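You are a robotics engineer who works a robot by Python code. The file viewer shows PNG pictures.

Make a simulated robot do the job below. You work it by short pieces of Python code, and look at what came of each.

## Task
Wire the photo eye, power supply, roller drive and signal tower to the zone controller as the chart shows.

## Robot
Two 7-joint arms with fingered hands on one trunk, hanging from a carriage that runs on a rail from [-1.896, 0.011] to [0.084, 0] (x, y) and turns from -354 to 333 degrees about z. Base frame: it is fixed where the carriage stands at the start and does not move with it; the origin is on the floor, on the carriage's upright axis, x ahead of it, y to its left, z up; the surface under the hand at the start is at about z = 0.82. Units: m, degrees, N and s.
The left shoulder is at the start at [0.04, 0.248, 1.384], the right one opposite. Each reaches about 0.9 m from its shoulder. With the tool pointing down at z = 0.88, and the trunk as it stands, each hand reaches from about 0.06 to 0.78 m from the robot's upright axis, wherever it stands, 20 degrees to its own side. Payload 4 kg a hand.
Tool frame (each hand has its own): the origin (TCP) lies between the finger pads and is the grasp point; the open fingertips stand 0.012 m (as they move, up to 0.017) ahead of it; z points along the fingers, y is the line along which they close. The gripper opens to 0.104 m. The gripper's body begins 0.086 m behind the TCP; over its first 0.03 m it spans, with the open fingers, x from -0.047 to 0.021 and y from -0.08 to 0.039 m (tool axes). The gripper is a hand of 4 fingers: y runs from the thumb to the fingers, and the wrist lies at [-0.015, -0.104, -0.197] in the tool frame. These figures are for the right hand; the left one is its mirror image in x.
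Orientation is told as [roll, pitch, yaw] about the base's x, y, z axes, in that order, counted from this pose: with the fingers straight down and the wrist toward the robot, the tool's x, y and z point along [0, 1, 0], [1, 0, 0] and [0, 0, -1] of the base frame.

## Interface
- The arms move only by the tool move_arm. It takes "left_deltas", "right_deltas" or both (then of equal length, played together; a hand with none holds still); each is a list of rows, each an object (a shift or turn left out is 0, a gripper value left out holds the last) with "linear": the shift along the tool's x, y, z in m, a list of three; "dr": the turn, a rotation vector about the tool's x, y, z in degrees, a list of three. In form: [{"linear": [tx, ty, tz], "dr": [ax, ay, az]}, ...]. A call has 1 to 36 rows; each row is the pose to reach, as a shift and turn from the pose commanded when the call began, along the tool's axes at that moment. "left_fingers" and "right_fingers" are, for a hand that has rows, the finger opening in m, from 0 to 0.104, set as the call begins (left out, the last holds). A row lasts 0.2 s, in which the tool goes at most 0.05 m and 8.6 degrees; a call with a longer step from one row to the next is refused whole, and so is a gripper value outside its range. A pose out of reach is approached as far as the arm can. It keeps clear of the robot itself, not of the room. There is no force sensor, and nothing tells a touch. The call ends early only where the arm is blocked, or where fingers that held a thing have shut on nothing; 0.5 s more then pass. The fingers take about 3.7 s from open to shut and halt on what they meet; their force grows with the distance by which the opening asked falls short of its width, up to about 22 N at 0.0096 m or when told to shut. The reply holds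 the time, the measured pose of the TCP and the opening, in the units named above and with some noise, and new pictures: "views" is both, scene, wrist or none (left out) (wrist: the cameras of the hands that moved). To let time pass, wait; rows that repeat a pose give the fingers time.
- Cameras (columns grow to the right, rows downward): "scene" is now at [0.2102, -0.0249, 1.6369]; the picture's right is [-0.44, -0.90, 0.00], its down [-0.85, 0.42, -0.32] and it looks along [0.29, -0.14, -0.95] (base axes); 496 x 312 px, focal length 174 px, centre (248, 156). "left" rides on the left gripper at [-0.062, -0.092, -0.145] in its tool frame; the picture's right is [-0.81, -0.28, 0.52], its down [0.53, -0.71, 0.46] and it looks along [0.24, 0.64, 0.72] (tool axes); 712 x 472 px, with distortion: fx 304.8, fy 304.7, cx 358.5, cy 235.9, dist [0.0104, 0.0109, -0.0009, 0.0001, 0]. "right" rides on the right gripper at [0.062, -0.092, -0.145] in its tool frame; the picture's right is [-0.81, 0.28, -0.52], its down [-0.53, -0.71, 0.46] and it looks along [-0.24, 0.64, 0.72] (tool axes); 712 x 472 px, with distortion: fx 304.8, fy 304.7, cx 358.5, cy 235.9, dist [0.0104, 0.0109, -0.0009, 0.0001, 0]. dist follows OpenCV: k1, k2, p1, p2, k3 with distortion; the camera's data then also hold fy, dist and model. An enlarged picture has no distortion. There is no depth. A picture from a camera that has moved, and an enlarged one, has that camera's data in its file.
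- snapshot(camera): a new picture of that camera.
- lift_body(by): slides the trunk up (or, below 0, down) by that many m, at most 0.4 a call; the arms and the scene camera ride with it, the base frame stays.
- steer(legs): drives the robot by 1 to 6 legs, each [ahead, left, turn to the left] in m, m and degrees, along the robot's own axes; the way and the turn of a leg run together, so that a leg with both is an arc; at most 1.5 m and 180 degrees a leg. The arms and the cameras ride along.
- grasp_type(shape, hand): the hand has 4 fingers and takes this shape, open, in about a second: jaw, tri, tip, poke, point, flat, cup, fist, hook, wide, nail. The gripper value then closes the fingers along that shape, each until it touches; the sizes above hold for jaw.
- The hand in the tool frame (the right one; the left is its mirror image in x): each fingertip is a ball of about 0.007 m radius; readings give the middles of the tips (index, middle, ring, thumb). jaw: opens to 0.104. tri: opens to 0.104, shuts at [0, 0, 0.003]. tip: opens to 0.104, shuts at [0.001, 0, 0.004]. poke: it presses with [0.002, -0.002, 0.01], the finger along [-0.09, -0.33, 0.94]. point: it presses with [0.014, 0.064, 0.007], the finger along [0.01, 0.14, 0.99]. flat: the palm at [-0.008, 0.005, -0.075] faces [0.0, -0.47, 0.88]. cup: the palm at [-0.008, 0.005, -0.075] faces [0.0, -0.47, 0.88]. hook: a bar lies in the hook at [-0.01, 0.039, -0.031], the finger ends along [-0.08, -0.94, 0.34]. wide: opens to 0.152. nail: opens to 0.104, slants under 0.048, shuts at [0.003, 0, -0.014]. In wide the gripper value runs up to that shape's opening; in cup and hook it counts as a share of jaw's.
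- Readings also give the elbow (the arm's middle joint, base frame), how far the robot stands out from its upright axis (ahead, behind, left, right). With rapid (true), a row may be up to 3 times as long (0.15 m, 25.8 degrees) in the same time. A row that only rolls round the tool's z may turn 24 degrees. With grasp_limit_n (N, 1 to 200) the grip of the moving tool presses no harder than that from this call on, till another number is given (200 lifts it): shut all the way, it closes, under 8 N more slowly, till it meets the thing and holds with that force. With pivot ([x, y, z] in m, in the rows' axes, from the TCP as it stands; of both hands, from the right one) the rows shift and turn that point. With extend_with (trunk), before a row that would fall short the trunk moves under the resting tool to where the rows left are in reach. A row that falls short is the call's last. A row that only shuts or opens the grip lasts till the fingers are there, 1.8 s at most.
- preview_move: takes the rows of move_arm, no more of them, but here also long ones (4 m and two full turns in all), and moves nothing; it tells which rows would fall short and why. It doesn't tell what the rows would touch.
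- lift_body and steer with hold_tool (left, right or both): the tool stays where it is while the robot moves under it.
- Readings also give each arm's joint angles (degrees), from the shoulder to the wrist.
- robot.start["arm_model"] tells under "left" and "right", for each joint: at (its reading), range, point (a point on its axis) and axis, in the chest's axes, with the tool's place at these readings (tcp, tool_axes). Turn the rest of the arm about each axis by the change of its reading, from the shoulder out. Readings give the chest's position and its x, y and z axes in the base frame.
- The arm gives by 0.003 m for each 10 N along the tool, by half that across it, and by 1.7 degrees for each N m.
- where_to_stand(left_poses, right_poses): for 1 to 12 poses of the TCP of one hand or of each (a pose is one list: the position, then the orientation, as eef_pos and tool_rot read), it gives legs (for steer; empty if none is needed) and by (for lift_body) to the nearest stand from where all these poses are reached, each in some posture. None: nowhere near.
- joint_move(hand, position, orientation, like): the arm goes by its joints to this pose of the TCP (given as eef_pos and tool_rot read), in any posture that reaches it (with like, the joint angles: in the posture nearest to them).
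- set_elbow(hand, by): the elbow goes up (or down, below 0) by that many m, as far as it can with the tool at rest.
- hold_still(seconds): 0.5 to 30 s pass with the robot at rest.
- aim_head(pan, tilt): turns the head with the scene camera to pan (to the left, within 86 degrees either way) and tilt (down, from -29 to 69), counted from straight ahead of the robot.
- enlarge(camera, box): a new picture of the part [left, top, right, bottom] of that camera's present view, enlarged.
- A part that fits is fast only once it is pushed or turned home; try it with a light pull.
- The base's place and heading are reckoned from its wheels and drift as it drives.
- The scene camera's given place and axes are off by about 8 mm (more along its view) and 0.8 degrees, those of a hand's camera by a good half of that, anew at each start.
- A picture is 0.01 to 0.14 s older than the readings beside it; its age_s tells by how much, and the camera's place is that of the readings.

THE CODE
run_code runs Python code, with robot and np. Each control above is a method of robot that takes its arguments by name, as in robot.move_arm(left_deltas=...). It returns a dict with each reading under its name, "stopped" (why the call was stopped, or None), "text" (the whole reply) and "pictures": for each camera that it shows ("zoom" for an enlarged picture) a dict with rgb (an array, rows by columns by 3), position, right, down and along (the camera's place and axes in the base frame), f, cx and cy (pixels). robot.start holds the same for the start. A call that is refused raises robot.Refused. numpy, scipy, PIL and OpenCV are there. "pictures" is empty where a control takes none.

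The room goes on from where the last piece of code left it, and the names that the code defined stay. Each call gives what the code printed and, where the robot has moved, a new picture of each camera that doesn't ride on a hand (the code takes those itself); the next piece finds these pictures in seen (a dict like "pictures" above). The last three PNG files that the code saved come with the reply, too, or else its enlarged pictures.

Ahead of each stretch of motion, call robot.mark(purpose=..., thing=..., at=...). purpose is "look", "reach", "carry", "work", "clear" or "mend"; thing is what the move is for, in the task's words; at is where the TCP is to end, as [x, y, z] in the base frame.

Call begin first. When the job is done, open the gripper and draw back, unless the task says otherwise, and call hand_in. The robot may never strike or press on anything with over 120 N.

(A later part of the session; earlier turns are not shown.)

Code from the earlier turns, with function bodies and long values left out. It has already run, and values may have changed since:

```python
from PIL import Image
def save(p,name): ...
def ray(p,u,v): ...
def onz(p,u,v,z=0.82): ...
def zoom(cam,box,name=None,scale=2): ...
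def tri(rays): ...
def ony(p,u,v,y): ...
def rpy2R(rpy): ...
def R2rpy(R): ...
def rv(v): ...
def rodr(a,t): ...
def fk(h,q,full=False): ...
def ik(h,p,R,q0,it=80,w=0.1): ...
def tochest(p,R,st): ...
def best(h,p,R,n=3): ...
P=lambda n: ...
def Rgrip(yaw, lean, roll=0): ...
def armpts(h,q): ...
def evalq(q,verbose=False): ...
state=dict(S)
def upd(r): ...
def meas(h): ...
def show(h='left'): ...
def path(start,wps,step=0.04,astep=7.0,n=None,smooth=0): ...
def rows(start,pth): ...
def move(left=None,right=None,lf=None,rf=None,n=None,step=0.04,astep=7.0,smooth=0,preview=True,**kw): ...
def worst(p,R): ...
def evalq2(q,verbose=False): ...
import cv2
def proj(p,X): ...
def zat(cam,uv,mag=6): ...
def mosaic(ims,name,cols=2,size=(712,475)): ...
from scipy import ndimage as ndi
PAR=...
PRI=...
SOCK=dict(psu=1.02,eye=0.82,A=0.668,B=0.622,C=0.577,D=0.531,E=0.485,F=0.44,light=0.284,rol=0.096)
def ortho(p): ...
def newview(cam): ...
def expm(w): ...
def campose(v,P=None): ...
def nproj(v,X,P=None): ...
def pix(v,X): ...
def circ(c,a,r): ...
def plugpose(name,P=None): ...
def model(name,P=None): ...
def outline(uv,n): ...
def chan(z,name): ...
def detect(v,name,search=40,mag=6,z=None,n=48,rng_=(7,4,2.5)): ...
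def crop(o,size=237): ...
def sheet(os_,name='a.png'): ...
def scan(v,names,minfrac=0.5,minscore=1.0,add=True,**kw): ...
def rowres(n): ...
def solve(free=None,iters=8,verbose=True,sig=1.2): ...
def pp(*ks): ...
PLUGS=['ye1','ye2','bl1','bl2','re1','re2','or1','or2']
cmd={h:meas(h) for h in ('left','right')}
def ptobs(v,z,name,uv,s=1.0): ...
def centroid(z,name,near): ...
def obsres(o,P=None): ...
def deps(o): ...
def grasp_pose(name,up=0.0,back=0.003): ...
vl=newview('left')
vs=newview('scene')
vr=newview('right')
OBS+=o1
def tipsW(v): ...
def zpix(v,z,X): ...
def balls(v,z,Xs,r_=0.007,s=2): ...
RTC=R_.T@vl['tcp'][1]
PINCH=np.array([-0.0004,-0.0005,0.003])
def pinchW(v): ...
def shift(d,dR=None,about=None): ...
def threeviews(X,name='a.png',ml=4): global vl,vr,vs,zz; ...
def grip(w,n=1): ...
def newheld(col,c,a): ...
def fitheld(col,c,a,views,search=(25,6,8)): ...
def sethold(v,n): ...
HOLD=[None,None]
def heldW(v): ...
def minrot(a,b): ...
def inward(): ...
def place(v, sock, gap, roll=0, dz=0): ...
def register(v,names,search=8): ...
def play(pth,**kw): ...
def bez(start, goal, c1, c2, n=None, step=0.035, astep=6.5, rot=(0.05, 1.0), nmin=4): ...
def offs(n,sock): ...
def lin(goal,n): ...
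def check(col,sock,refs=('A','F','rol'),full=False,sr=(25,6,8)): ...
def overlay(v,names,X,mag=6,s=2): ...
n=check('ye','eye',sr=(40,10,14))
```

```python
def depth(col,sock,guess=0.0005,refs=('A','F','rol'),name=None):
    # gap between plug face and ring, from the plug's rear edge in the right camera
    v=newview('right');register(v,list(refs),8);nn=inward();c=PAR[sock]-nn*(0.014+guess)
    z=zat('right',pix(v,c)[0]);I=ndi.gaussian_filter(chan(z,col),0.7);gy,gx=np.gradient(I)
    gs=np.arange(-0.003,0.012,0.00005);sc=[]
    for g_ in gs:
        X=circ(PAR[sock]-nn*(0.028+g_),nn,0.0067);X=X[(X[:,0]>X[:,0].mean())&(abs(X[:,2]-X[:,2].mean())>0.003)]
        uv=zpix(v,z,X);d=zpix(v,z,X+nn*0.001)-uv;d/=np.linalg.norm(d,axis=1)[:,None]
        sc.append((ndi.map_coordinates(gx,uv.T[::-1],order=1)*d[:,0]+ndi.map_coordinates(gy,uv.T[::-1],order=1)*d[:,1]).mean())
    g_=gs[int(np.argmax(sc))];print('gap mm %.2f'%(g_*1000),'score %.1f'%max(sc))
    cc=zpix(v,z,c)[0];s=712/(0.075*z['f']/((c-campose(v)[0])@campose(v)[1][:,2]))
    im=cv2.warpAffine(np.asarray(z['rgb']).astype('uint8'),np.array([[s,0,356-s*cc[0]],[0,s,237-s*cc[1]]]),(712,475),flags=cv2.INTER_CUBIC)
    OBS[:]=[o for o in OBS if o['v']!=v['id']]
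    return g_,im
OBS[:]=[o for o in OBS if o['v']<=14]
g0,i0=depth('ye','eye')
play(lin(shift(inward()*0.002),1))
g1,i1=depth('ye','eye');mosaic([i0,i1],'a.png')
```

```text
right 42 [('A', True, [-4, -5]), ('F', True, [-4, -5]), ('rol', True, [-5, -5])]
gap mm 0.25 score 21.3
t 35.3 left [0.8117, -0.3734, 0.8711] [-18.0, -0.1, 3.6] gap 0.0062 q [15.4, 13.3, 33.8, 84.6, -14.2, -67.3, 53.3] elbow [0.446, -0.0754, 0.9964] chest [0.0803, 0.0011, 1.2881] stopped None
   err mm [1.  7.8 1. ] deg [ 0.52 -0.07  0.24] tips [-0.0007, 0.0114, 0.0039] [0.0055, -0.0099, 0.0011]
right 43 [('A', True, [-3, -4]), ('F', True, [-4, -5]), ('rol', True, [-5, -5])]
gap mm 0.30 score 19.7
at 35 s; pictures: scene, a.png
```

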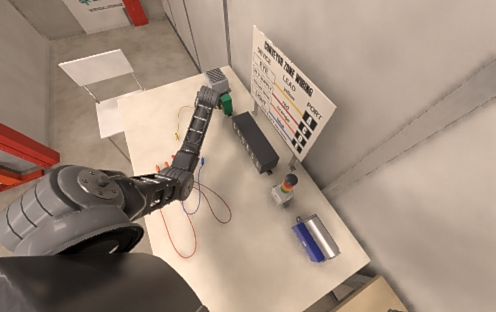

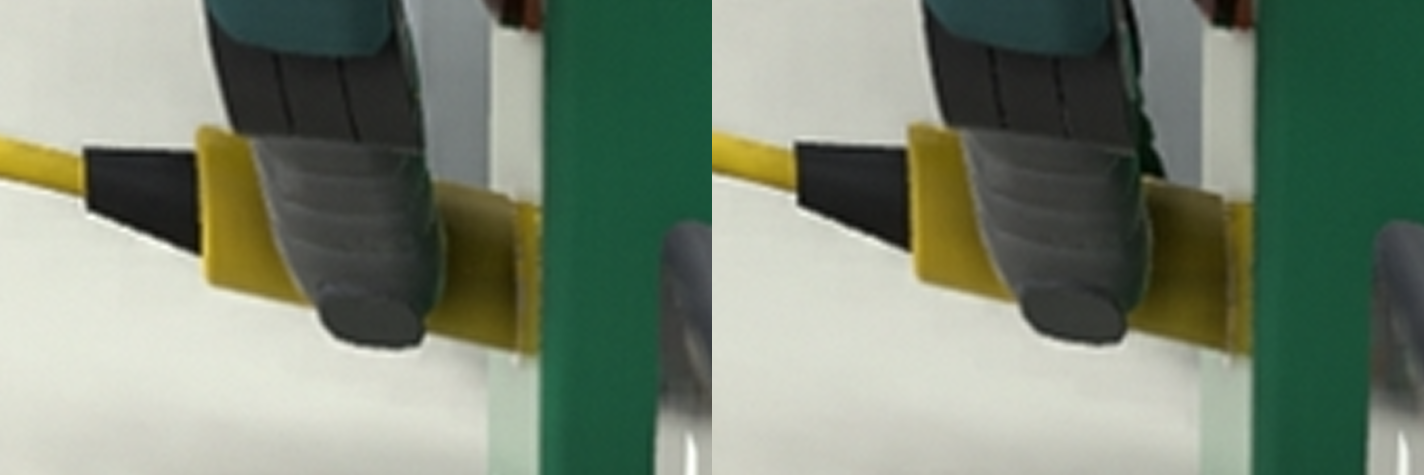

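```python
play(lin(shift(-inward()*0.015+[0.001,0,0.0005]),3))
g1,i1=depth('ye','eye');vl=newview('left');print(pinchW(vl),cmd['left'][0]);mosaic([i1,zat('left',pix(vl,PAR['eye']+[0,0.015,0])[0],4)],'a.png')
```

```text
t 36.2 left [0.8106, -0.3692, 0.8721] [-18.6, -0.1, 3.1] gap 0.0059 q [14.0, 13.1, 34.6, 86.0, -12.9, -66.9, 52.6] elbow [0.4406, -0.0658, 0.9937] chest [0.0808, -0.0008, 1.2888] stopped None
   err mm [-1.2 -3.   1.5] deg [-0.08 -0.11 -0.26] tips [-0.0007, 0.0114, 0.0039] [0.0023, -0.0103, 0.0036]
right 44 [('A', True, [-2, -7]), ('F', True, [-1, -7]), ('rol', True, [0, -8])]
gap mm 0.35 score 19.8
[ 0.80846332 -0.36914213  0.86793668] [ 0.81180098 -0.36624498  0.87063249]
at 36 s; pictures: scene, a.png
```

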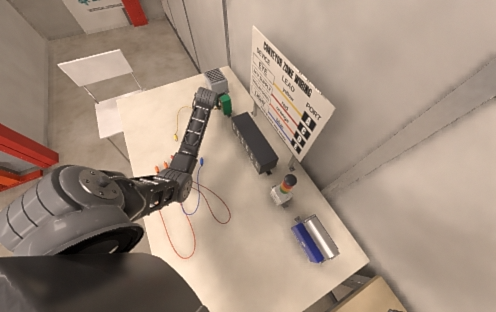

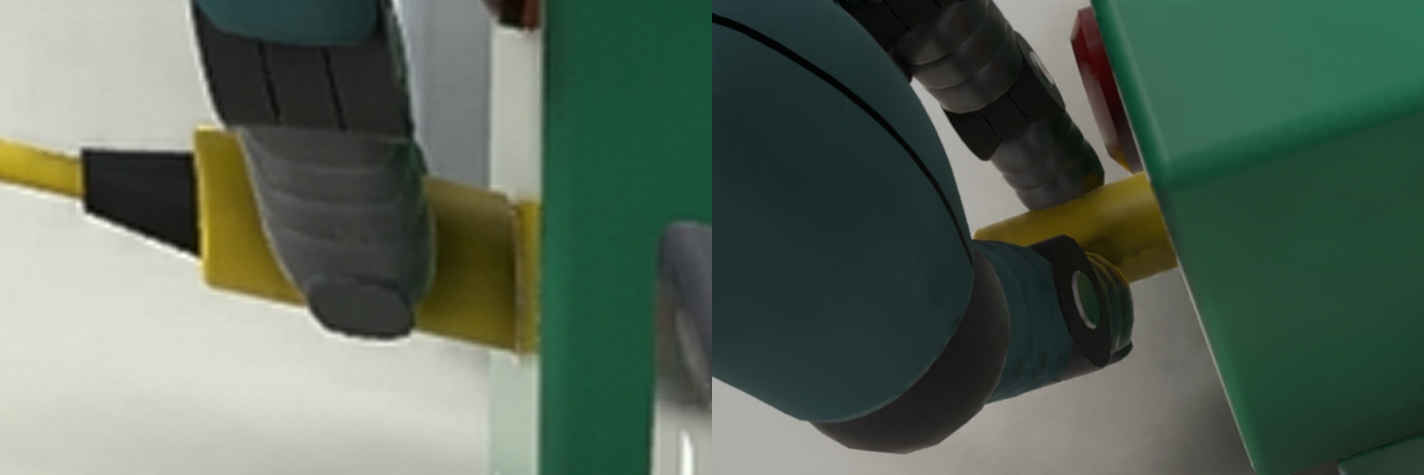

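```python
CUR={p:p for p in PLUGS};LN=[0]
def locate(p,views,search=(25,10,12),init=None):
    LN[0]+=1;n='%s_%d'%(p,LN[0]);PAR[n]=np.array(init,float) if init is not None else PAR[CUR[p]].copy();PRI[n]=(PAR[n].copy(),np.array([0.02,0.02,0.5]));zs_={}
    for rep in range(3):
        OBS[:]=[o for o in OBS if o['name']!=n];out=[]
        for v in views:
            s={'left':search[0],'scene':search[1],'right':search[2]}[v['cam']]
            o=detect(v,n,search=s if rep==0 else max(2,s//3),z=zs_.get(v['id']),rng_=((10,5,3) if rep==0 else (5,3,2.5)) if v['cam']=='left' else (3,2,2))
            if o is None: continue
            zs_[v['id']]=o['z'];out.append(o)
            if o['frac']>0.3 and o['score']>1.0: OBS.append(o)
        if not any(o['name']==n for o in OBS): print(p,'NOT FOUND');return out
        solve(free=[n],verbose=False,iters=12)
    print(p,(PAR[n][:2]*1000).round(1),round(np.degrees(PAR[n][2]),1),'moved',((PAR[n]-PAR[CUR[p]])*[1000,1000,57.3]).round(1));CUR[p]=n;return out
def fixedviews(refs=('B','F','rol')):
    global vs,vr
    vs=newview('scene');vr=newview('right');register(vs,list(refs),4);register(vr,list(refs),10)
fixedviews();sheet(locate('ye2',[vs,vr]),'b.png');mosaic([zat('scene',pix(vs,plugpose(CUR['ye2'])[0])[0],5),zat('right',pix(vr,plugpose(CUR['ye2'])[0])[0],4)],'a.png')
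```

```text
scene 46 [('B', True, [-1, 0]), ('F', True, [0, 1]), ('rol', True, [-1, 0])]
right 47 [('B', True, [-2, -7]), ('F', True, [-1, -7]), ('rol', True, [0, -8])]
ye2 NOT FOUND
at 36 s; pictures: b.png, a.png
```

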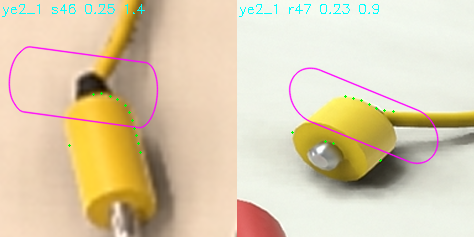

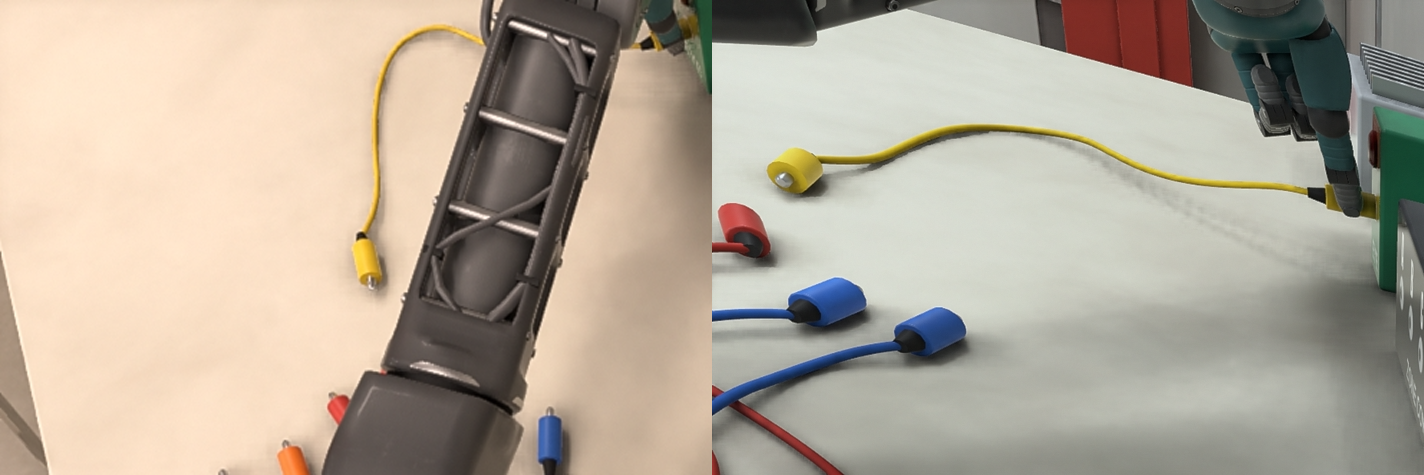

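```python
def backz(v,z,uv,h):
    c,R=campose(v);d=R@np.r_[(np.array(uv,float)+0.5-[z['cx'],z['cy']])/z['f'],1];return c+d*(h-c[2])/d[2]
def topview(v,z,X,half=0.08,res=0.0005,h=None):
    h=h or PAR['table'][0]+0.0075;g=np.arange(-half,half,res);XX,YY=np.meshgrid(X[0]+g,X[1]-g)
    uv=zpix(v,z,np.c_[XX.ravel(),YY.ravel(),np.full(XX.size,h)]).reshape(*XX.shape,2).astype(np.float32)
    return cv2.remap(np.asarray(z['rgb']).astype('uint8'),uv[...,0],uv[...,1],cv2.INTER_CUBIC,borderValue=(128,128,128)),XX,YY
def findplug(p,v,near=None,mag=6):
    X=np.array(near if near is not None else plugpose(CUR[p])[0]);z=zat(v['cam'],pix(v,X)[0],mag);im,XX,YY=topview(v,z,X)
    I=chan({'rgb':im},p);m=I>{'ye':70,'or':110,'re':70,'bl':40}[p[:2]]
    m=cv2.morphologyEx(m.astype('uint8'),cv2.MORPH_OPEN,cv2.getStructuringElement(cv2.MORPH_ELLIPSE,(17,17)));l,k=ndi.label(m)
    cs=np.array([[XX[l==i].mean(),YY[l==i].mean()] for i in range(1,k+1)]);c=cs[np.linalg.norm(cs-X[:2],axis=1).argmin()]
    d=np.hypot(XX-c[0],YY-c[1]);b=(im.max(2)<70)&(d<0.028)
    return [c[0],c[1],np.arctan2(c[1]-YY[b].mean(),c[0]-XX[b].mean())]
ini=findplug('ye2',vs);print(ini)
sheet(locate('ye2',[vs,vr],init=ini),'b.png')
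def sim(pth,q=None):
    q=np.array(state['left_joint angles']) if q is None else q;C=np.array(state['chest axes']).T;cp=np.array(state['chest position']);worst=(0,999,9)
    for p,R in pth:
        q,e,m=ik('left',C.T@(p-cp),C.T@R,q,it=14,w=0.03);el=C@fk('left',q,True)[2][3]+cp;worst=(max(worst[0],e),min(worst[1],m),min(worst[2],el[2]))
    print('sim q',q.round(0),'err %.4f margin %.0f elbow z %.3f'%worst);return q
g=grasp_pose(CUR['ye2'],0.035);print(g[0],R2rpy(g[1]))
pth=bez(cmd['left'],g,[0,0.03,0.11],[0,0,0.06],rot=(0.12,1));sim(pth);print(len(pth),robot.preview_move(left_deltas=rows(cmd['left'],pth))['text'])
```

```text
[np.float64(0.7606333125801995), np.float64(-0.11211814496913279), np.float64(2.9931435594325313)]
ye2 [ 757.8 -112. ] 173.5 moved [-22.3   1.  299.9]
[ 0.76215524 -0.11301968  0.86631899] [-20.          0.        -96.4991139]
sim q [-22.  39.  52.  74.  82. -93. -60.] err 0.0000 margin 22 elbow z 0.989
22 every row is in reach
left fingertips at the last pose, as now bent (base frame): [[0.757, -0.124, 0.862], [0.789, -0.114, 0.918], [0.807, -0.114, 0.918], [0.763, -0.103, 0.862]]
at 36 s; pictures: scene, b.png
```

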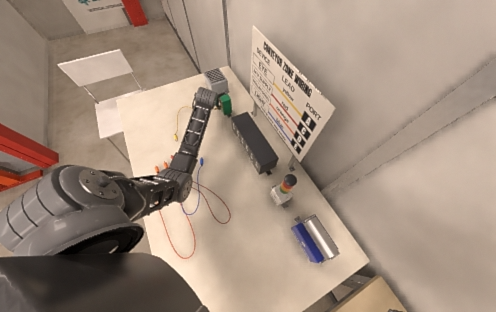

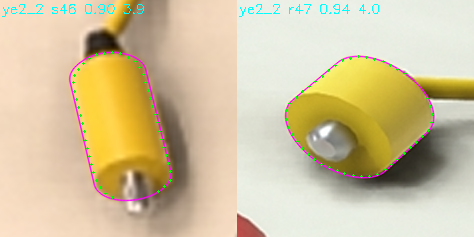

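```python
cmd['left']=(cmd['left'][0]+[-0.0016,0.001,-0.0015],rv([-0.1,0,-0.22])@cmd['left'][1])
robot.mark(purpose='clear',thing='yellow lead at the photo eye',at=(cmd['left'][0]+[0,0.01,0.04]).round(3).tolist())
grip(0.026)
robot.mark(purpose='reach',thing='yellow lead, second plug',at=grasp_pose(CUR['ye2'])[0].round(3).tolist())
play(bez(cmd['left'],g,[0,0.03,0.11],[0,0,0.06],rot=(0.12,1),astep=7.5))
def hover(p,lrefs):
    global vl
    vl=newview('left');fixedviews();o=register(vl,[CUR.get(x,x) for x in lrefs],25);o2=locate(p,[vl,vs,vr]);solve(free=['v%d'%vl['id'],CUR[p]],verbose=False);sheet(o2+o,'b.png')
    c,a=plugpose(CUR[p]);print('pinch-plug in plug axes mm',(np.array([a,np.cross([0,0,1],a),[0,0,1]])@(pinchW(vl)-c)*1000).round(1),(PAR['v%d'%vl['id']]*1000).round(1))
hover('ye2',['A','B','C','D','re1','re2','bl1','bl2','or1','or2'])
g1,i1=depth('ye','eye');mosaic([vl['pic'],i1],'a.png')
```

```text
t 37.5 left [0.8104, -0.3663, 0.8687] [-18.6, 0.0, 3.2] gap 0.0292 q [13.8, 13.1, 34.7, 86.1, -12.8, -67.0, 52.4] elbow [0.4432, -0.0635, 0.9904] chest [0.0805, -0.0003, 1.2889] stopped None
[[0.0002, 0.0215, 0.004], [0.0095, -0.0039, -0.0488], [0.0244, -0.0064, -0.056], [0.0001, -0.0219, 0.0027]]
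t 41.8 left [0.7611, -0.1134, 0.8669] [-20.1, 0.2, -96.4] gap 0.0291 q [-17.0, 36.1, 55.1, 74.1, 75.7, -97.3, -60.7] elbow [0.5264, 0.1107, 1.0485] chest [0.0793, -0.0003, 1.2894] stopped None
   err mm [-1.1 -0.4  0.6] deg [0.21 0.08 0.1 ] tips [0.0002, 0.0215, 0.004] [0.0001, -0.0219, 0.0027]
scene 49 [('B', True, [-1, 0]), ('F', True, [0, 1]), ('rol', True, [-1, 0])]
right 50 [('B', True, [-1, -6]), ('F', True, [-1, -6]), ('rol', True, [0, -7])]
left 48 [('A', True, [-8, 4]), ('B', True, [-9, 5]), ('C', True, [-9, 5]), ('D', True, [-9, 6]), ('re1', True, [-17, 14]), ('re2', True, [-16, 12]), ('bl1', True, [-14, 10]), ('bl2', True, [-13, 10]), ('or2', True, [-14, 12])]
ye2 [ 757.5 -112. ] 173.6 moved [-0.4  0.   0.1]
pinch-plug in plug axes mm [-2.7  1.7 35. ] [ 1.3 -1.3  0.5 -0.6  2.5 -1.5]
right 51 [('A', True, [-2, -6]), ('F', True, [-1, -6]), ('rol', True, [1, -7])]
gap mm 0.15 score 17.9
at 42 s; pictures: scene, b.png, a.png
```

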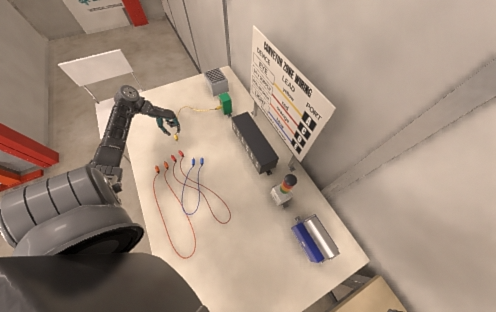

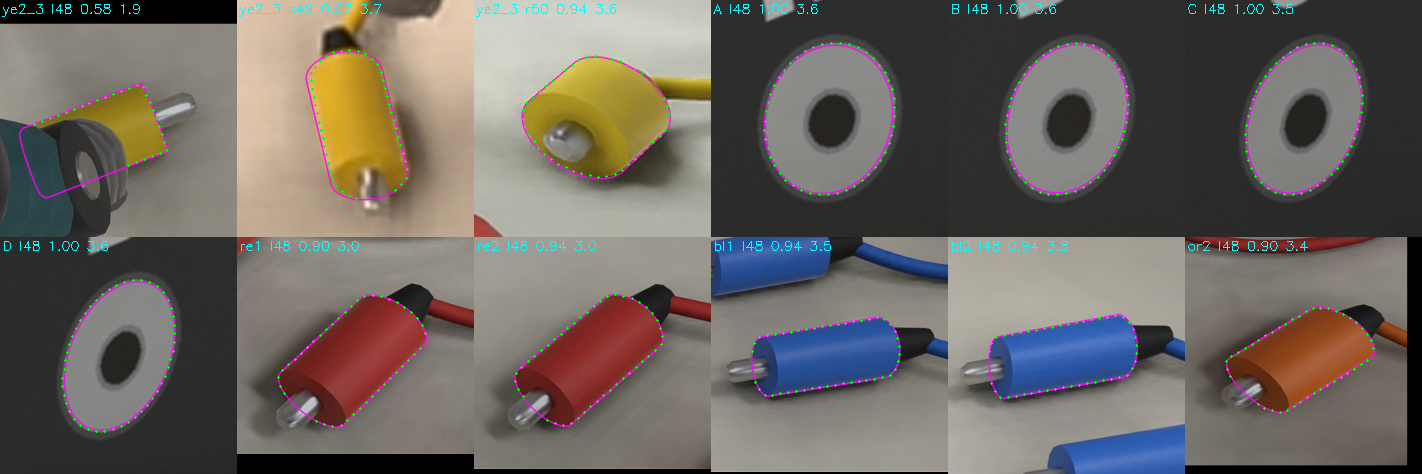

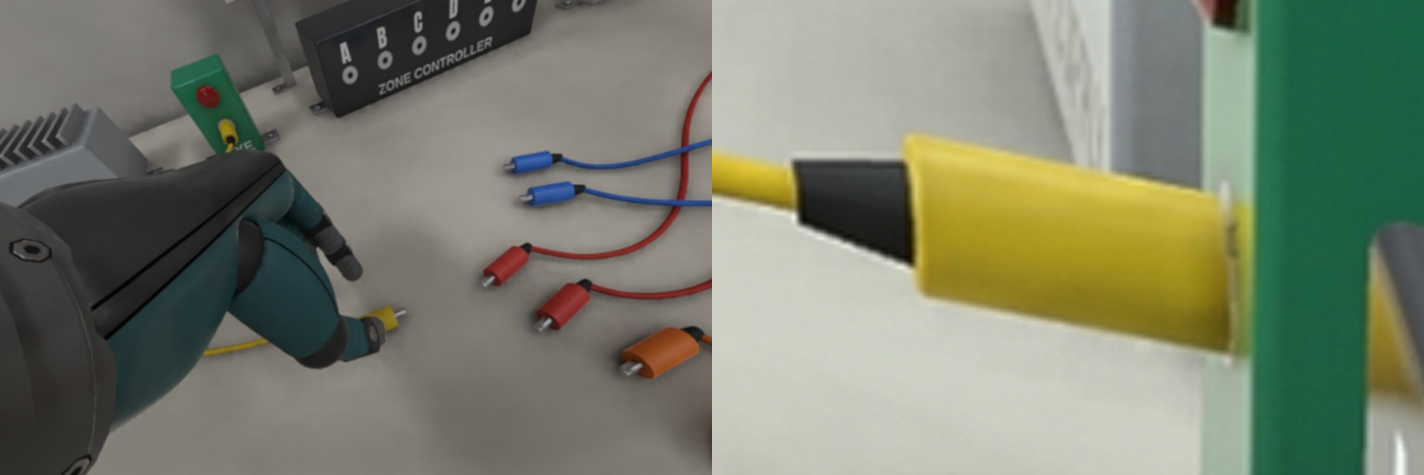

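```python
solve();pp('m_left','table','row','pyaw','A','E','psu')
def descend(p,gap=0.023,side=0.0005,back=0.003):
    c,a=plugpose(CUR[p]);Rg=grasp_pose(CUR[p])[1];dR=Rg@cmd['left'][1].T
    d=c-back*a+[0,0,0.0007]+side*Rg[:,1]-pinchW(vl);print('descend',(d*1000).round(1))
    g=shift(d,dR);p0_=cmd['left'][0];pth=[(p0_+(g[0]-p0_)*[f,f,h],g[1]) for f,h in ((0.7,0.25),(1,0.58),(1,0.85),(1,1))]
    play(pth,left_fingers=gap)
def takeup(p,lrefs):
    grip(0.0);c,a=plugpose(CUR[p]);threeviews(c)
    register(vl,[CUR.get(x,x) for x in lrefs],25);register(vs,['B','F','rol'],4);register(vr,['B','F','rol'],10)
    n,out=fitheld(p[:2],c,a,[vl,vs,vr]);sheet(out,'b.png');sethold(vl,n);OBS[:]=[o for o in OBS if o['v']<vl['id']]
descend('ye2');takeup('ye2',['A','B','re1','re2','bl1','bl2'])
```

```text
it 7 bad [('eye', 0, 0.5), ('psu', 3, 0.56), ('eye', 3, 0.66), ('psu', 6, 0.64), ('eye', 6, 0.68), ('psu', 9, 0.67), ('eye', 9, 0.67)]
m_left [-0.4 -0.1  1.2  3.4 -1.2  6.4] +- [0.7 1.1 1.2 1.4 1.4 1.6]
table [821.1] +- [1.6]
row [-383.5  866.4] +- [0.9 1.6]
pyaw [-6.7] +- [1.9]
A [ 657.2 -384.2  866.4] +- [0.8 0.8 1.6]
E [ 473.2 -383.   866.4] +- [1.  0.9 1.6]
psu [1001.2 -385.4  867. ] +- [0.9 0.9 1.7]
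descend [  0.4   1.1 -34.4]
t 43.2 left [0.7627, -0.1128, 0.833] [-20.1, 0.1, -96.3] gap 0.0204 q [-15.5, 35.6, 52.8, 69.0, 74.6, -94.3, -64.9] elbow [0.526, 0.1083, 1.0408] chest [0.0796, -0.0003, 1.2894] stopped None
   err mm [ 0.1 -0.9  1. ] deg [0.11 0.09 0.08] tips [-0.0002, 0.018, 0.0037] [-0.0002, -0.0196, 0.0028]
t 44.5 left [0.7625, -0.1129, 0.8328] [-20.0, 0.1, -96.3] gap 0.0105 q [-15.6, 35.6, 52.8, 69.0, 74.6, -94.3, -64.9] elbow [0.526, 0.1083, 1.0408] chest [0.0795, -0.0004, 1.2894] stopped None
[[-0.001, 0.0112, 0.0043], [0.0087, -0.0025, -0.0533], [0.0254, -0.0076, -0.0612], [0.0013, -0.0129, 0.0032]]
left 52 [('A', True, [-11, -3]), ('B', True, [-10, -3]), ('re1', True, [-10, 0]), ('re2', True, [-12, -1]), ('bl1', True, [-10, -3]), ('bl2', True, [-11, -3])]
scene 53 [('B', True, [-1, 0]), ('F', True, [0, 1]), ('rol', True, [-1, 0])]
right 54 [('B', True, [-2, -5]), ('F', True, [-1, -5]), ('rol', True, [-1, -5])]
yeH12 [ 759.  -112.7  828.7] [169.  -0.] +- [0.  0.  0.1] [0.2 0.3]
plug in tool from pinch mm [-2.4 -1.5  1.2] axis [-0.936 -0.081  0.343]
at 45 s; pictures: scene, a.png, b.png
```

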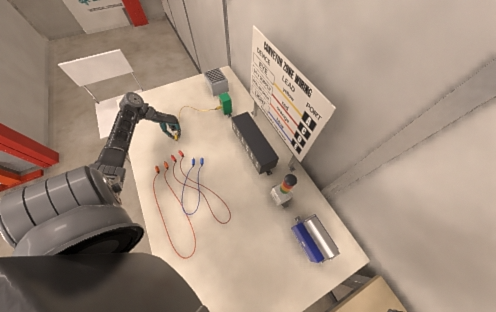

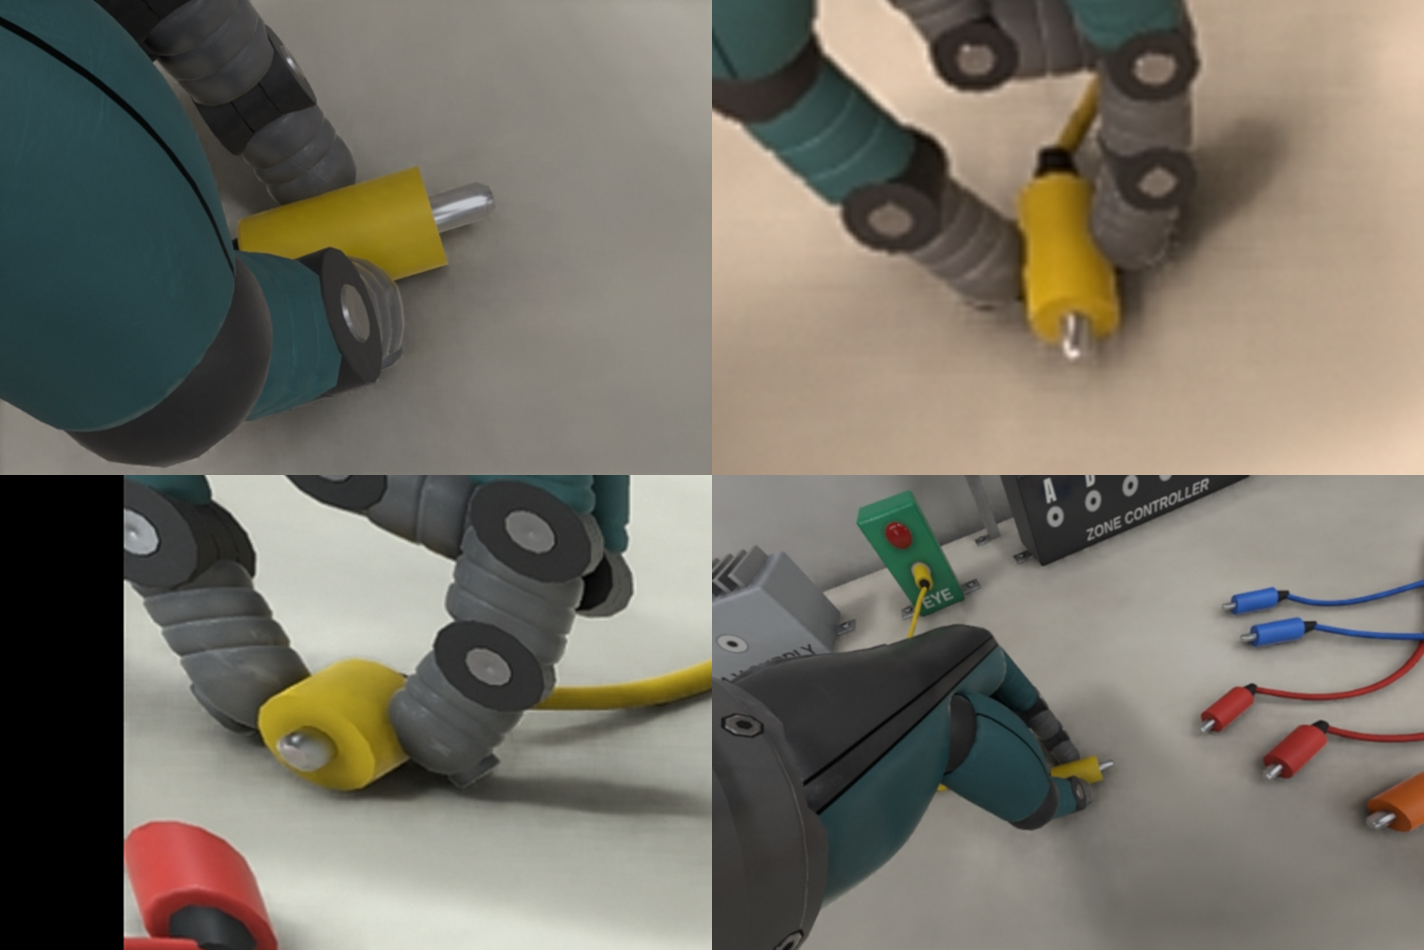

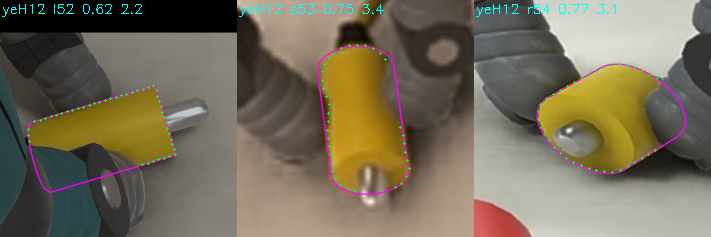

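```python
def check(col,sock,refs=('B','F','rol'),full=False,sr=(25,6,8)):
    threeviews(PAR[sock]+[0,0.015,0])
    o1=register(vl,[sock],22) if full else []
    o2=register(vs,list(refs),4);o3=register(vr,list(refs),10)
    n,out=fitheld(col,*heldW(vl),[vl,vs,vr],sr)
    solve(free=[n,'v%d'%vl['id']],verbose=False)
    sethold(vl,n);offs(n,sock);sheet(out+o1,'b.png')
    lag=pinchW(vl)-cmd['left'][0]-cmd['left'][1]@PINCH
    print('pinch',(pinchW(vl)*1000).round(1),'lag',(lag*1000).round(1));OBS[:]=[o for o in OBS if o['v']<vl['id']];return n
g=place(vl,'A',0.019);print(g[0],R2rpy(g[1]))
robot.mark(purpose='carry',thing='yellow lead to port A',at=place(vl,'A',0)[0].round(3).tolist())
pth=bez(cmd['left'],g,[0,-0.01,0.08],[0,0.08,0.0],astep=7.5,rot=(0.04,0.96));sim(pth);play(pth)
n=check('ye','A',full=True)
```

```text
[ 0.65879098 -0.34385698  0.86963909] [-2.00220490e+01  1.76751423e-03  4.19756945e+00]
sim q [  0.  -6.  29. 112. -24. -71.  58.] err 0.0000 margin 15 elbow z 0.964
t 48.9 left [0.6567, -0.3464, 0.8705] [-20.0, 0.1, 4.1] gap 0.0097 q [-7.9, 12.9, 16.7, 112.2, -14.1, -78.1, 76.5] elbow [0.4074, 0.0436, 0.9715] chest [0.0794, -0.0003, 1.2894] stopped None
   err mm [-2.1 -2.5  0.9] deg [ 0.01  0.1  -0.1 ] tips [-0.001, 0.0112, 0.0043] [0.0005, -0.0128, 0.0029]
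left 55 [('A', True, [9, -4])]
scene 56 [('B', True, [-1, 0]), ('F', True, [-1, 0]), ('rol', True, [-1, 0])]
right 57 [('B', True, [-1, -5]), ('F', True, [-1, -5]), ('rol', True, [0, -5])]
yeH13 [ 658.2 -348.5  867.2] [-87.8   1.3] +- [0.1 0.1 0.2] [0.4 0.5]
plug in tool from pinch mm [-2.7 -1.1  1.9] axis [-0.945 -0.031  0.327]
pin tip off-axis mm x 1.99 z 1.29; face gap 21.87; yaw 2.7 pitch 1.0
pinch [ 659.1 -345.1  868. ] lag [0.7 0.2 1.1]
at 49 s; pictures: scene, a.png, b.png
```

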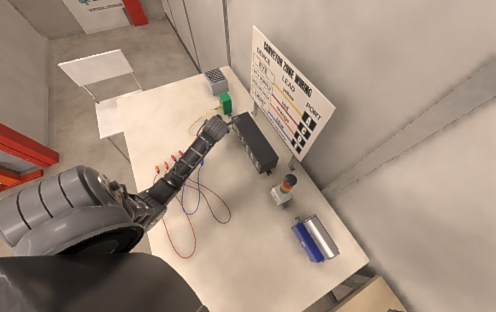

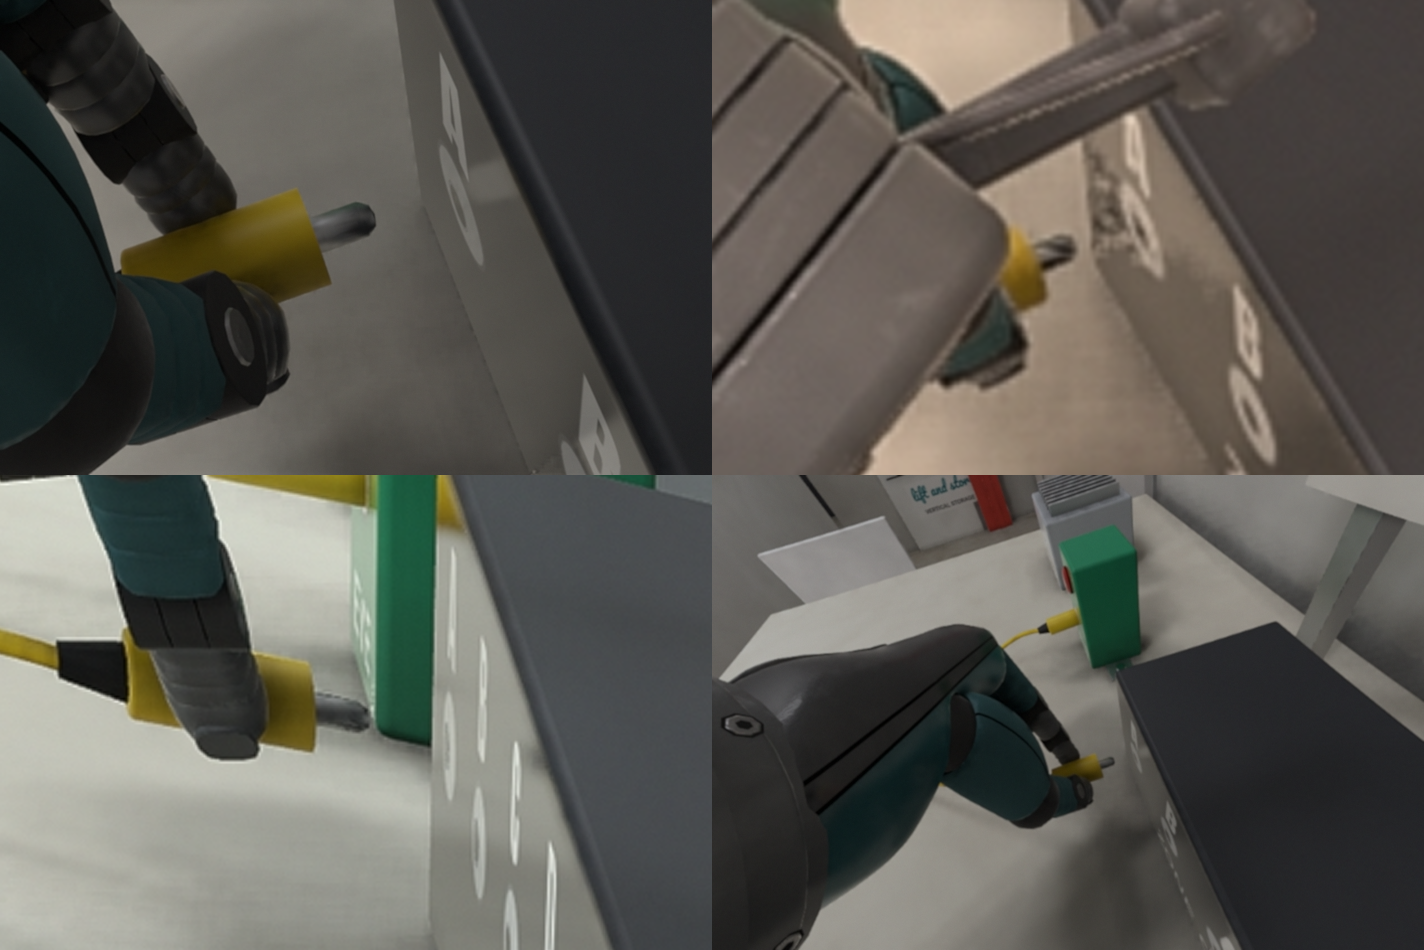

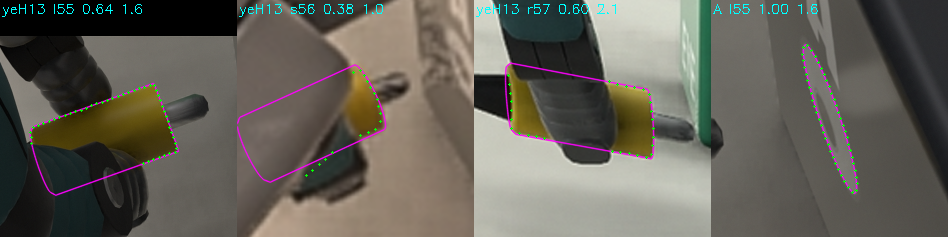

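```python
play(lin(place(vl,'A',0.0108),3))
n=check('ye','A')
```

```text
t 50.0 left [0.6585, -0.3552, 0.8703] [-18.8, -0.1, 1.6] gap 0.0097 q [-6.3, 13.9, 15.7, 110.4, -13.2, -78.1, 74.6] elbow [0.4138, 0.0345, 0.9751] chest [0.0795, -0.0003, 1.2894] stopped None
   err mm [ 0.4 -0.2  1.4] deg [ 0.18 -0.06  0.13] tips [-0.001, 0.0112, 0.0043] [0.0005, -0.0128, 0.0029]
scene 59 [('B', True, [-1, 0]), ('F', True, [0, 1]), ('rol', True, [-1, 0])]
right 60 [('B', True, [-2, -4]), ('F', True, [-2, -5]), ('rol', True, [-1, -5])]
yeH14 [ 658.  -359.6  865.8] [-89.3  -0.9] +- [0.1 0.1 0.2] [0.4 0.5]
plug in tool from pinch mm [-2.6 -0.9  2.1] axis [-0.943 -0.027  0.333]
pin tip off-axis mm x 1.26 z -0.78; face gap 10.95; yaw 0.7 pitch -0.4
pinch [ 659.1 -356.1  866.9] lag [1.5 0.3 0.7]
at 50 s; pictures: scene, a.png, b.png
```

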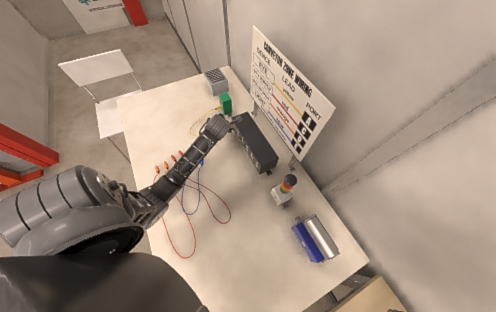

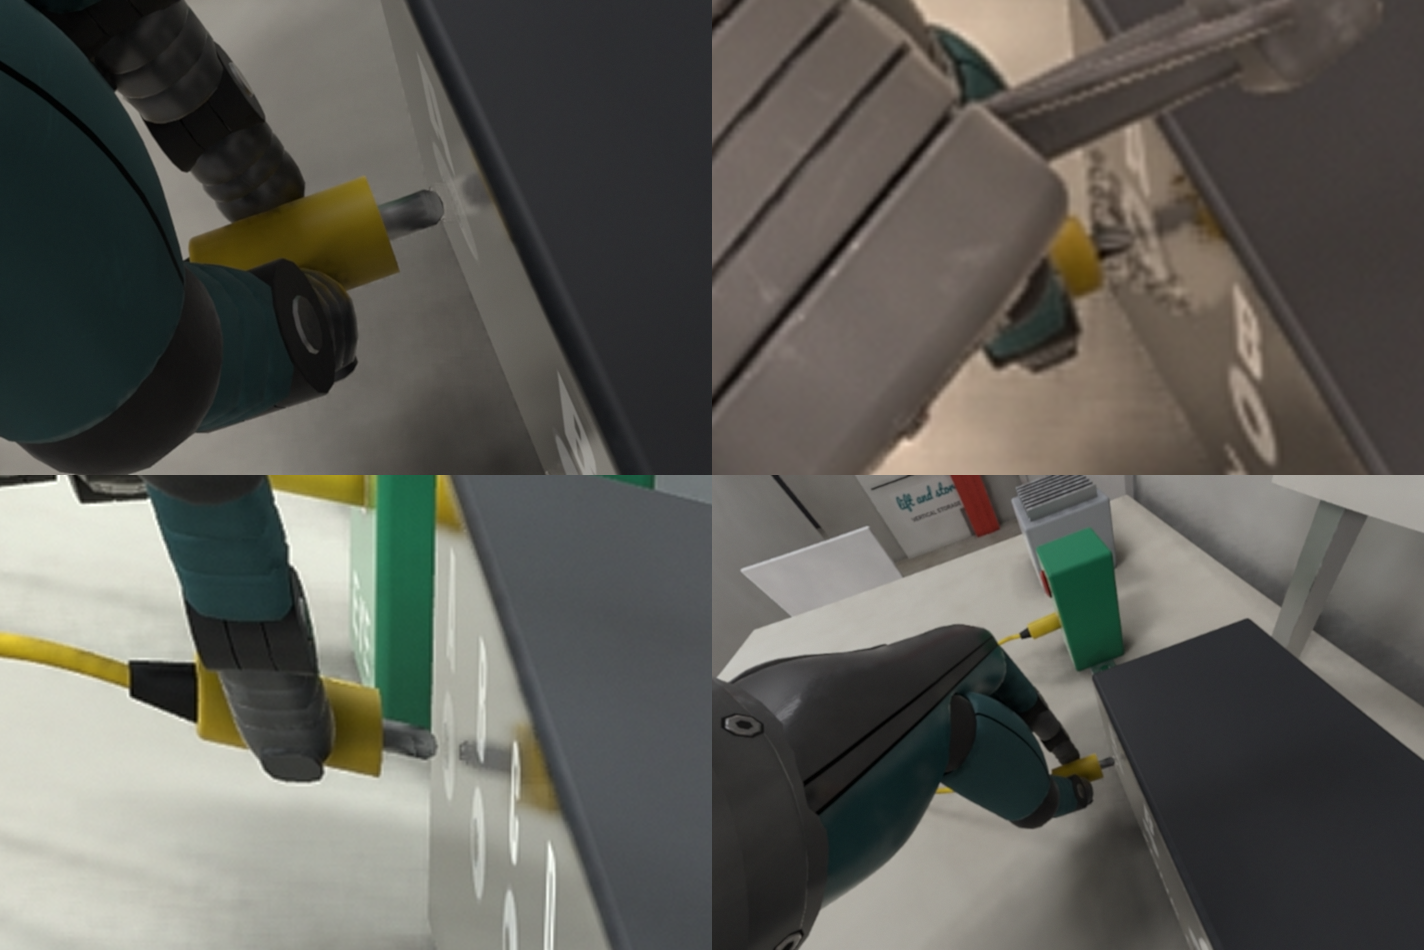

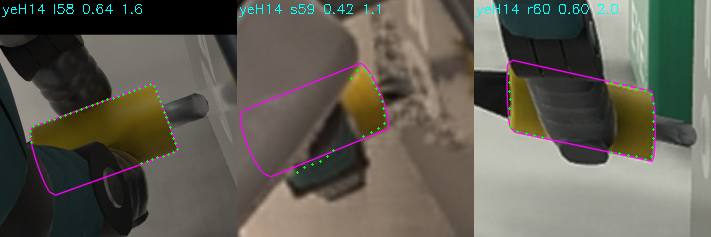

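```python
_chan=chan
def chan(z,name):
    I=_chan(z,name)
    return I*3 if (name in SOCK and z['rgb'].shape[1]==712 and GRAZE[0]) else I
GRAZE=[False]
NEIGH=dict(A=['B','C'],C=['B'],D=['B','F'],E=['C','D','F'])
def check(col,sock,refs=('B','F','rol'),full=True,sr=(25,6,8),usescene=False):
    threeviews(PAR[sock]+[0,0.015,0])
    GRAZE[0]=True;o1=register(vl,[sock]+NEIGH.get(sock,[]),22) if full else [];GRAZE[0]=False
    o2=register(vs,list(refs),4);o3=register(vr,list(refs),10)
    n,out=fitheld(col,*heldW(vl),[vl,vs,vr] if usescene else [vl,vr],sr)
    solve(free=[n,'v%d'%vl['id']],verbose=False)
    sethold(vl,n);offs(n,sock);sheet(out+o1,'b.png')
    lag=pinchW(vl)-cmd['left'][0]-cmd['left'][1]@PINCH
    print('pinch',(pinchW(vl)*1000).round(1),'lag',(lag*1000).round(1));OBS[:]=[o for o in OBS if o['v']<vl['id']];return n
n=check('ye','A')
```

```text
left 61 [('A', True, [8, 1]), ('B', True, [4, -6])]
scene 62 [('B', True, [-1, 0]), ('F', True, [0, 1]), ('rol', True, [-1, 0])]
right 63 [('B', True, [-2, -4]), ('F', True, [-2, -5]), ('rol', True, [-1, -5])]
yeH15 [ 657.9 -359.2  865.8] [-90.3   0.4] +- [0.1 0.1 0.2] [0.4 0.5]
plug in tool from pinch mm [-2.8 -1.1  1.8] axis [-0.946 -0.032  0.324]
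pin tip off-axis mm x 0.80 z -0.49; face gap 11.09; yaw 0.2 pitch 0.2
pinch [ 659.1 -355.9  866.6] lag [1.5 0.5 0.5]
at 50 s; pictures: a.png, b.png
```

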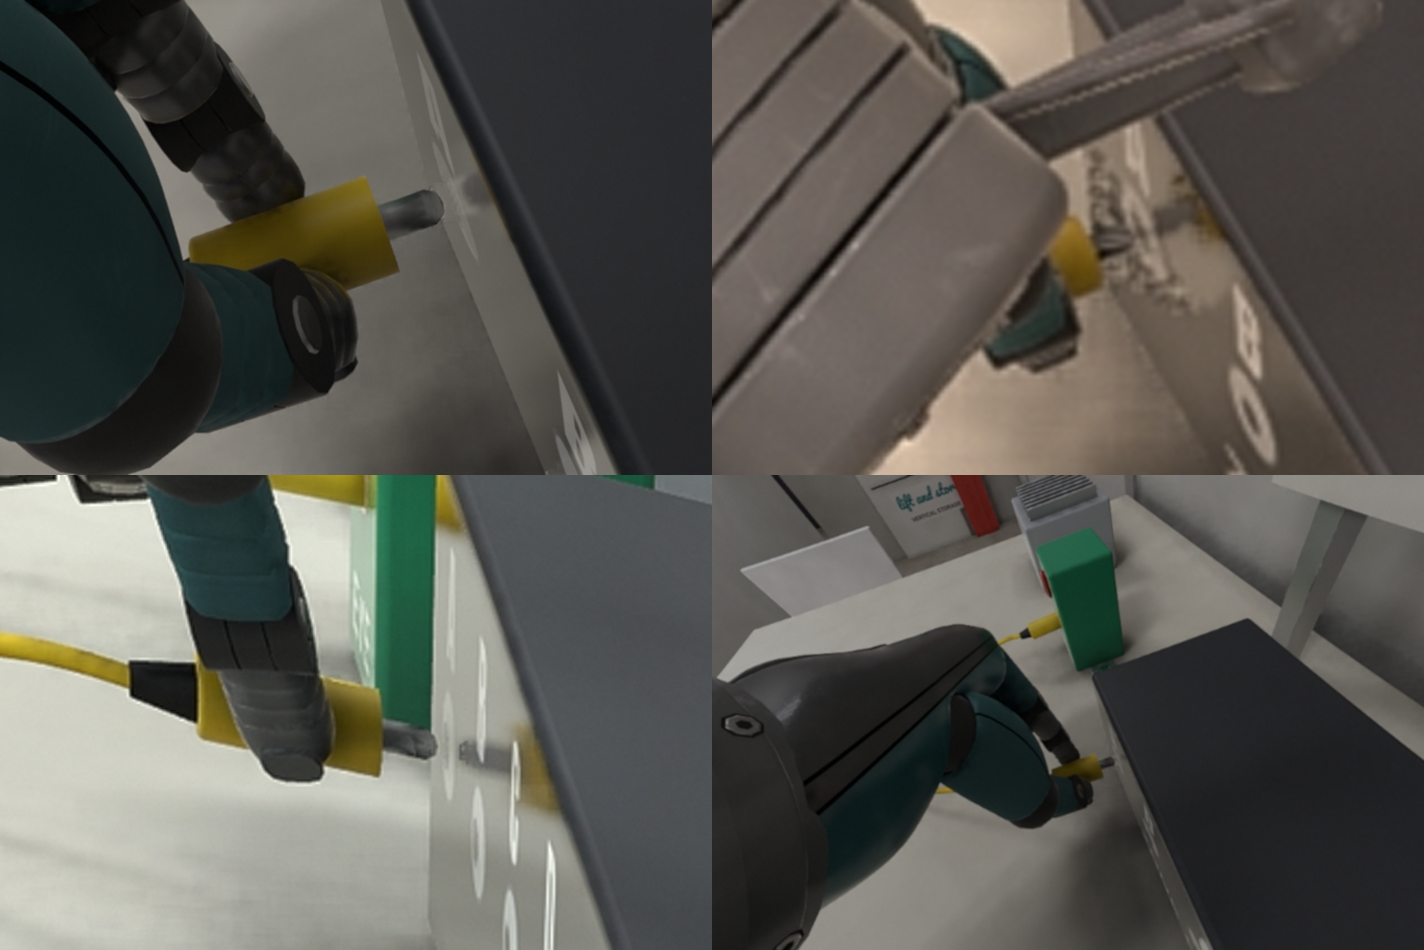

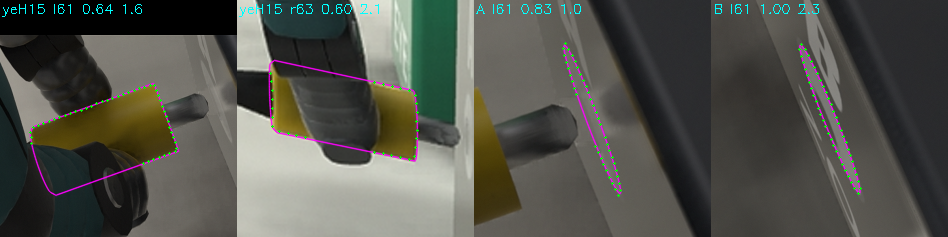

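```python
def push(sock,over=0.008,cx=-0.002,cz=-0.0015,yloaded=-0.07):
    global PUSH0
    pc,pa=heldW(vl);gap=-(pc+pa*0.014-PAR[sock])@inward()
    dy=np.degrees((RTC.T@HOLD[1])[1]-yloaded)
    pth=[place(vl,sock,0.009),place(vl,sock,0.006)];b=pth[-1];L=0.006+over;k=int(np.ceil(L/0.0035));PUSH0=place(vl,sock,0.0003)
    up=np.cross(inward(),b[1][:,1]);up/=np.linalg.norm(up)
    for i in range(1,k+1):
        f=i/k;ld=min(1,f*L/0.009);dR=rv(up*dy*min(1,f*L/0.006));about=b[0]+b[1]@PINCH
        pth.append((about+dR@(b[0]-about)+inward()*L*f+np.array([cx,0,cz])*ld,dR@b[1]))
    robot.mark(purpose='work',thing=THING,at=PUSH0[0].round(3).tolist())
    play(pth)
def seated(col,sock,**kw):
    global vl
    g1,i1=depth(col,sock,**kw);vl=newview('left');vs=newview('scene');X=PAR[sock]+[0,0.015,0]
    print('lag',((pinchW(vl)-cmd['left'][0]-cmd['left'][1]@PINCH)*1000).round(1),'pinch-socket',((pinchW(vl)-PAR[sock])*1000).round(1))
    z=zat('scene',pix(vs,X)[0]);cc=zpix(vs,z,X)[0];s=4.5
    i3=cv2.warpAffine(np.asarray(z['rgb']).astype('uint8'),np.array([[s,0,356-s*cc[0]],[0,s,237-s*cc[1]]]),(712,475),flags=cv2.INTER_CUBIC)
    mosaic([i1,np.clip(zat('left',pix(vl,X)[0],4)['rgb']*1.4,0,255),i3,vl['pic']],'a.png');return g1
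THING='yellow lead into port A'
push('A');seated('ye','A',refs=('C','F','rol'))
```

```text
t 51.6 left [0.6596, -0.3663, 0.8685] [-18.2, -0.3, 3.9] gap 0.0089 q [-2.8, 13.1, 14.0, 107.7, -16.4, -79.9, 76.2] elbow [0.4121, 0.0167, 0.974] chest [0.0813, 0.002, 1.2913] stopped None
   err mm [4.4 7.8 0.6] deg [ 0.64 -0.22  0.43] tips [-0.001, 0.0112, 0.0043] [0.0051, -0.011, 0.0019]
right 64 [('C', True, [-4, -8]), ('F', True, [-4, -8]), ('rol', True, [-4, -8])]
gap mm 5.05 score 16.1
lag [3.7 7.7 0.5] pinch-socket [ 1.3 16.4 -0.6]
at 52 s; pictures: scene, a.png
```

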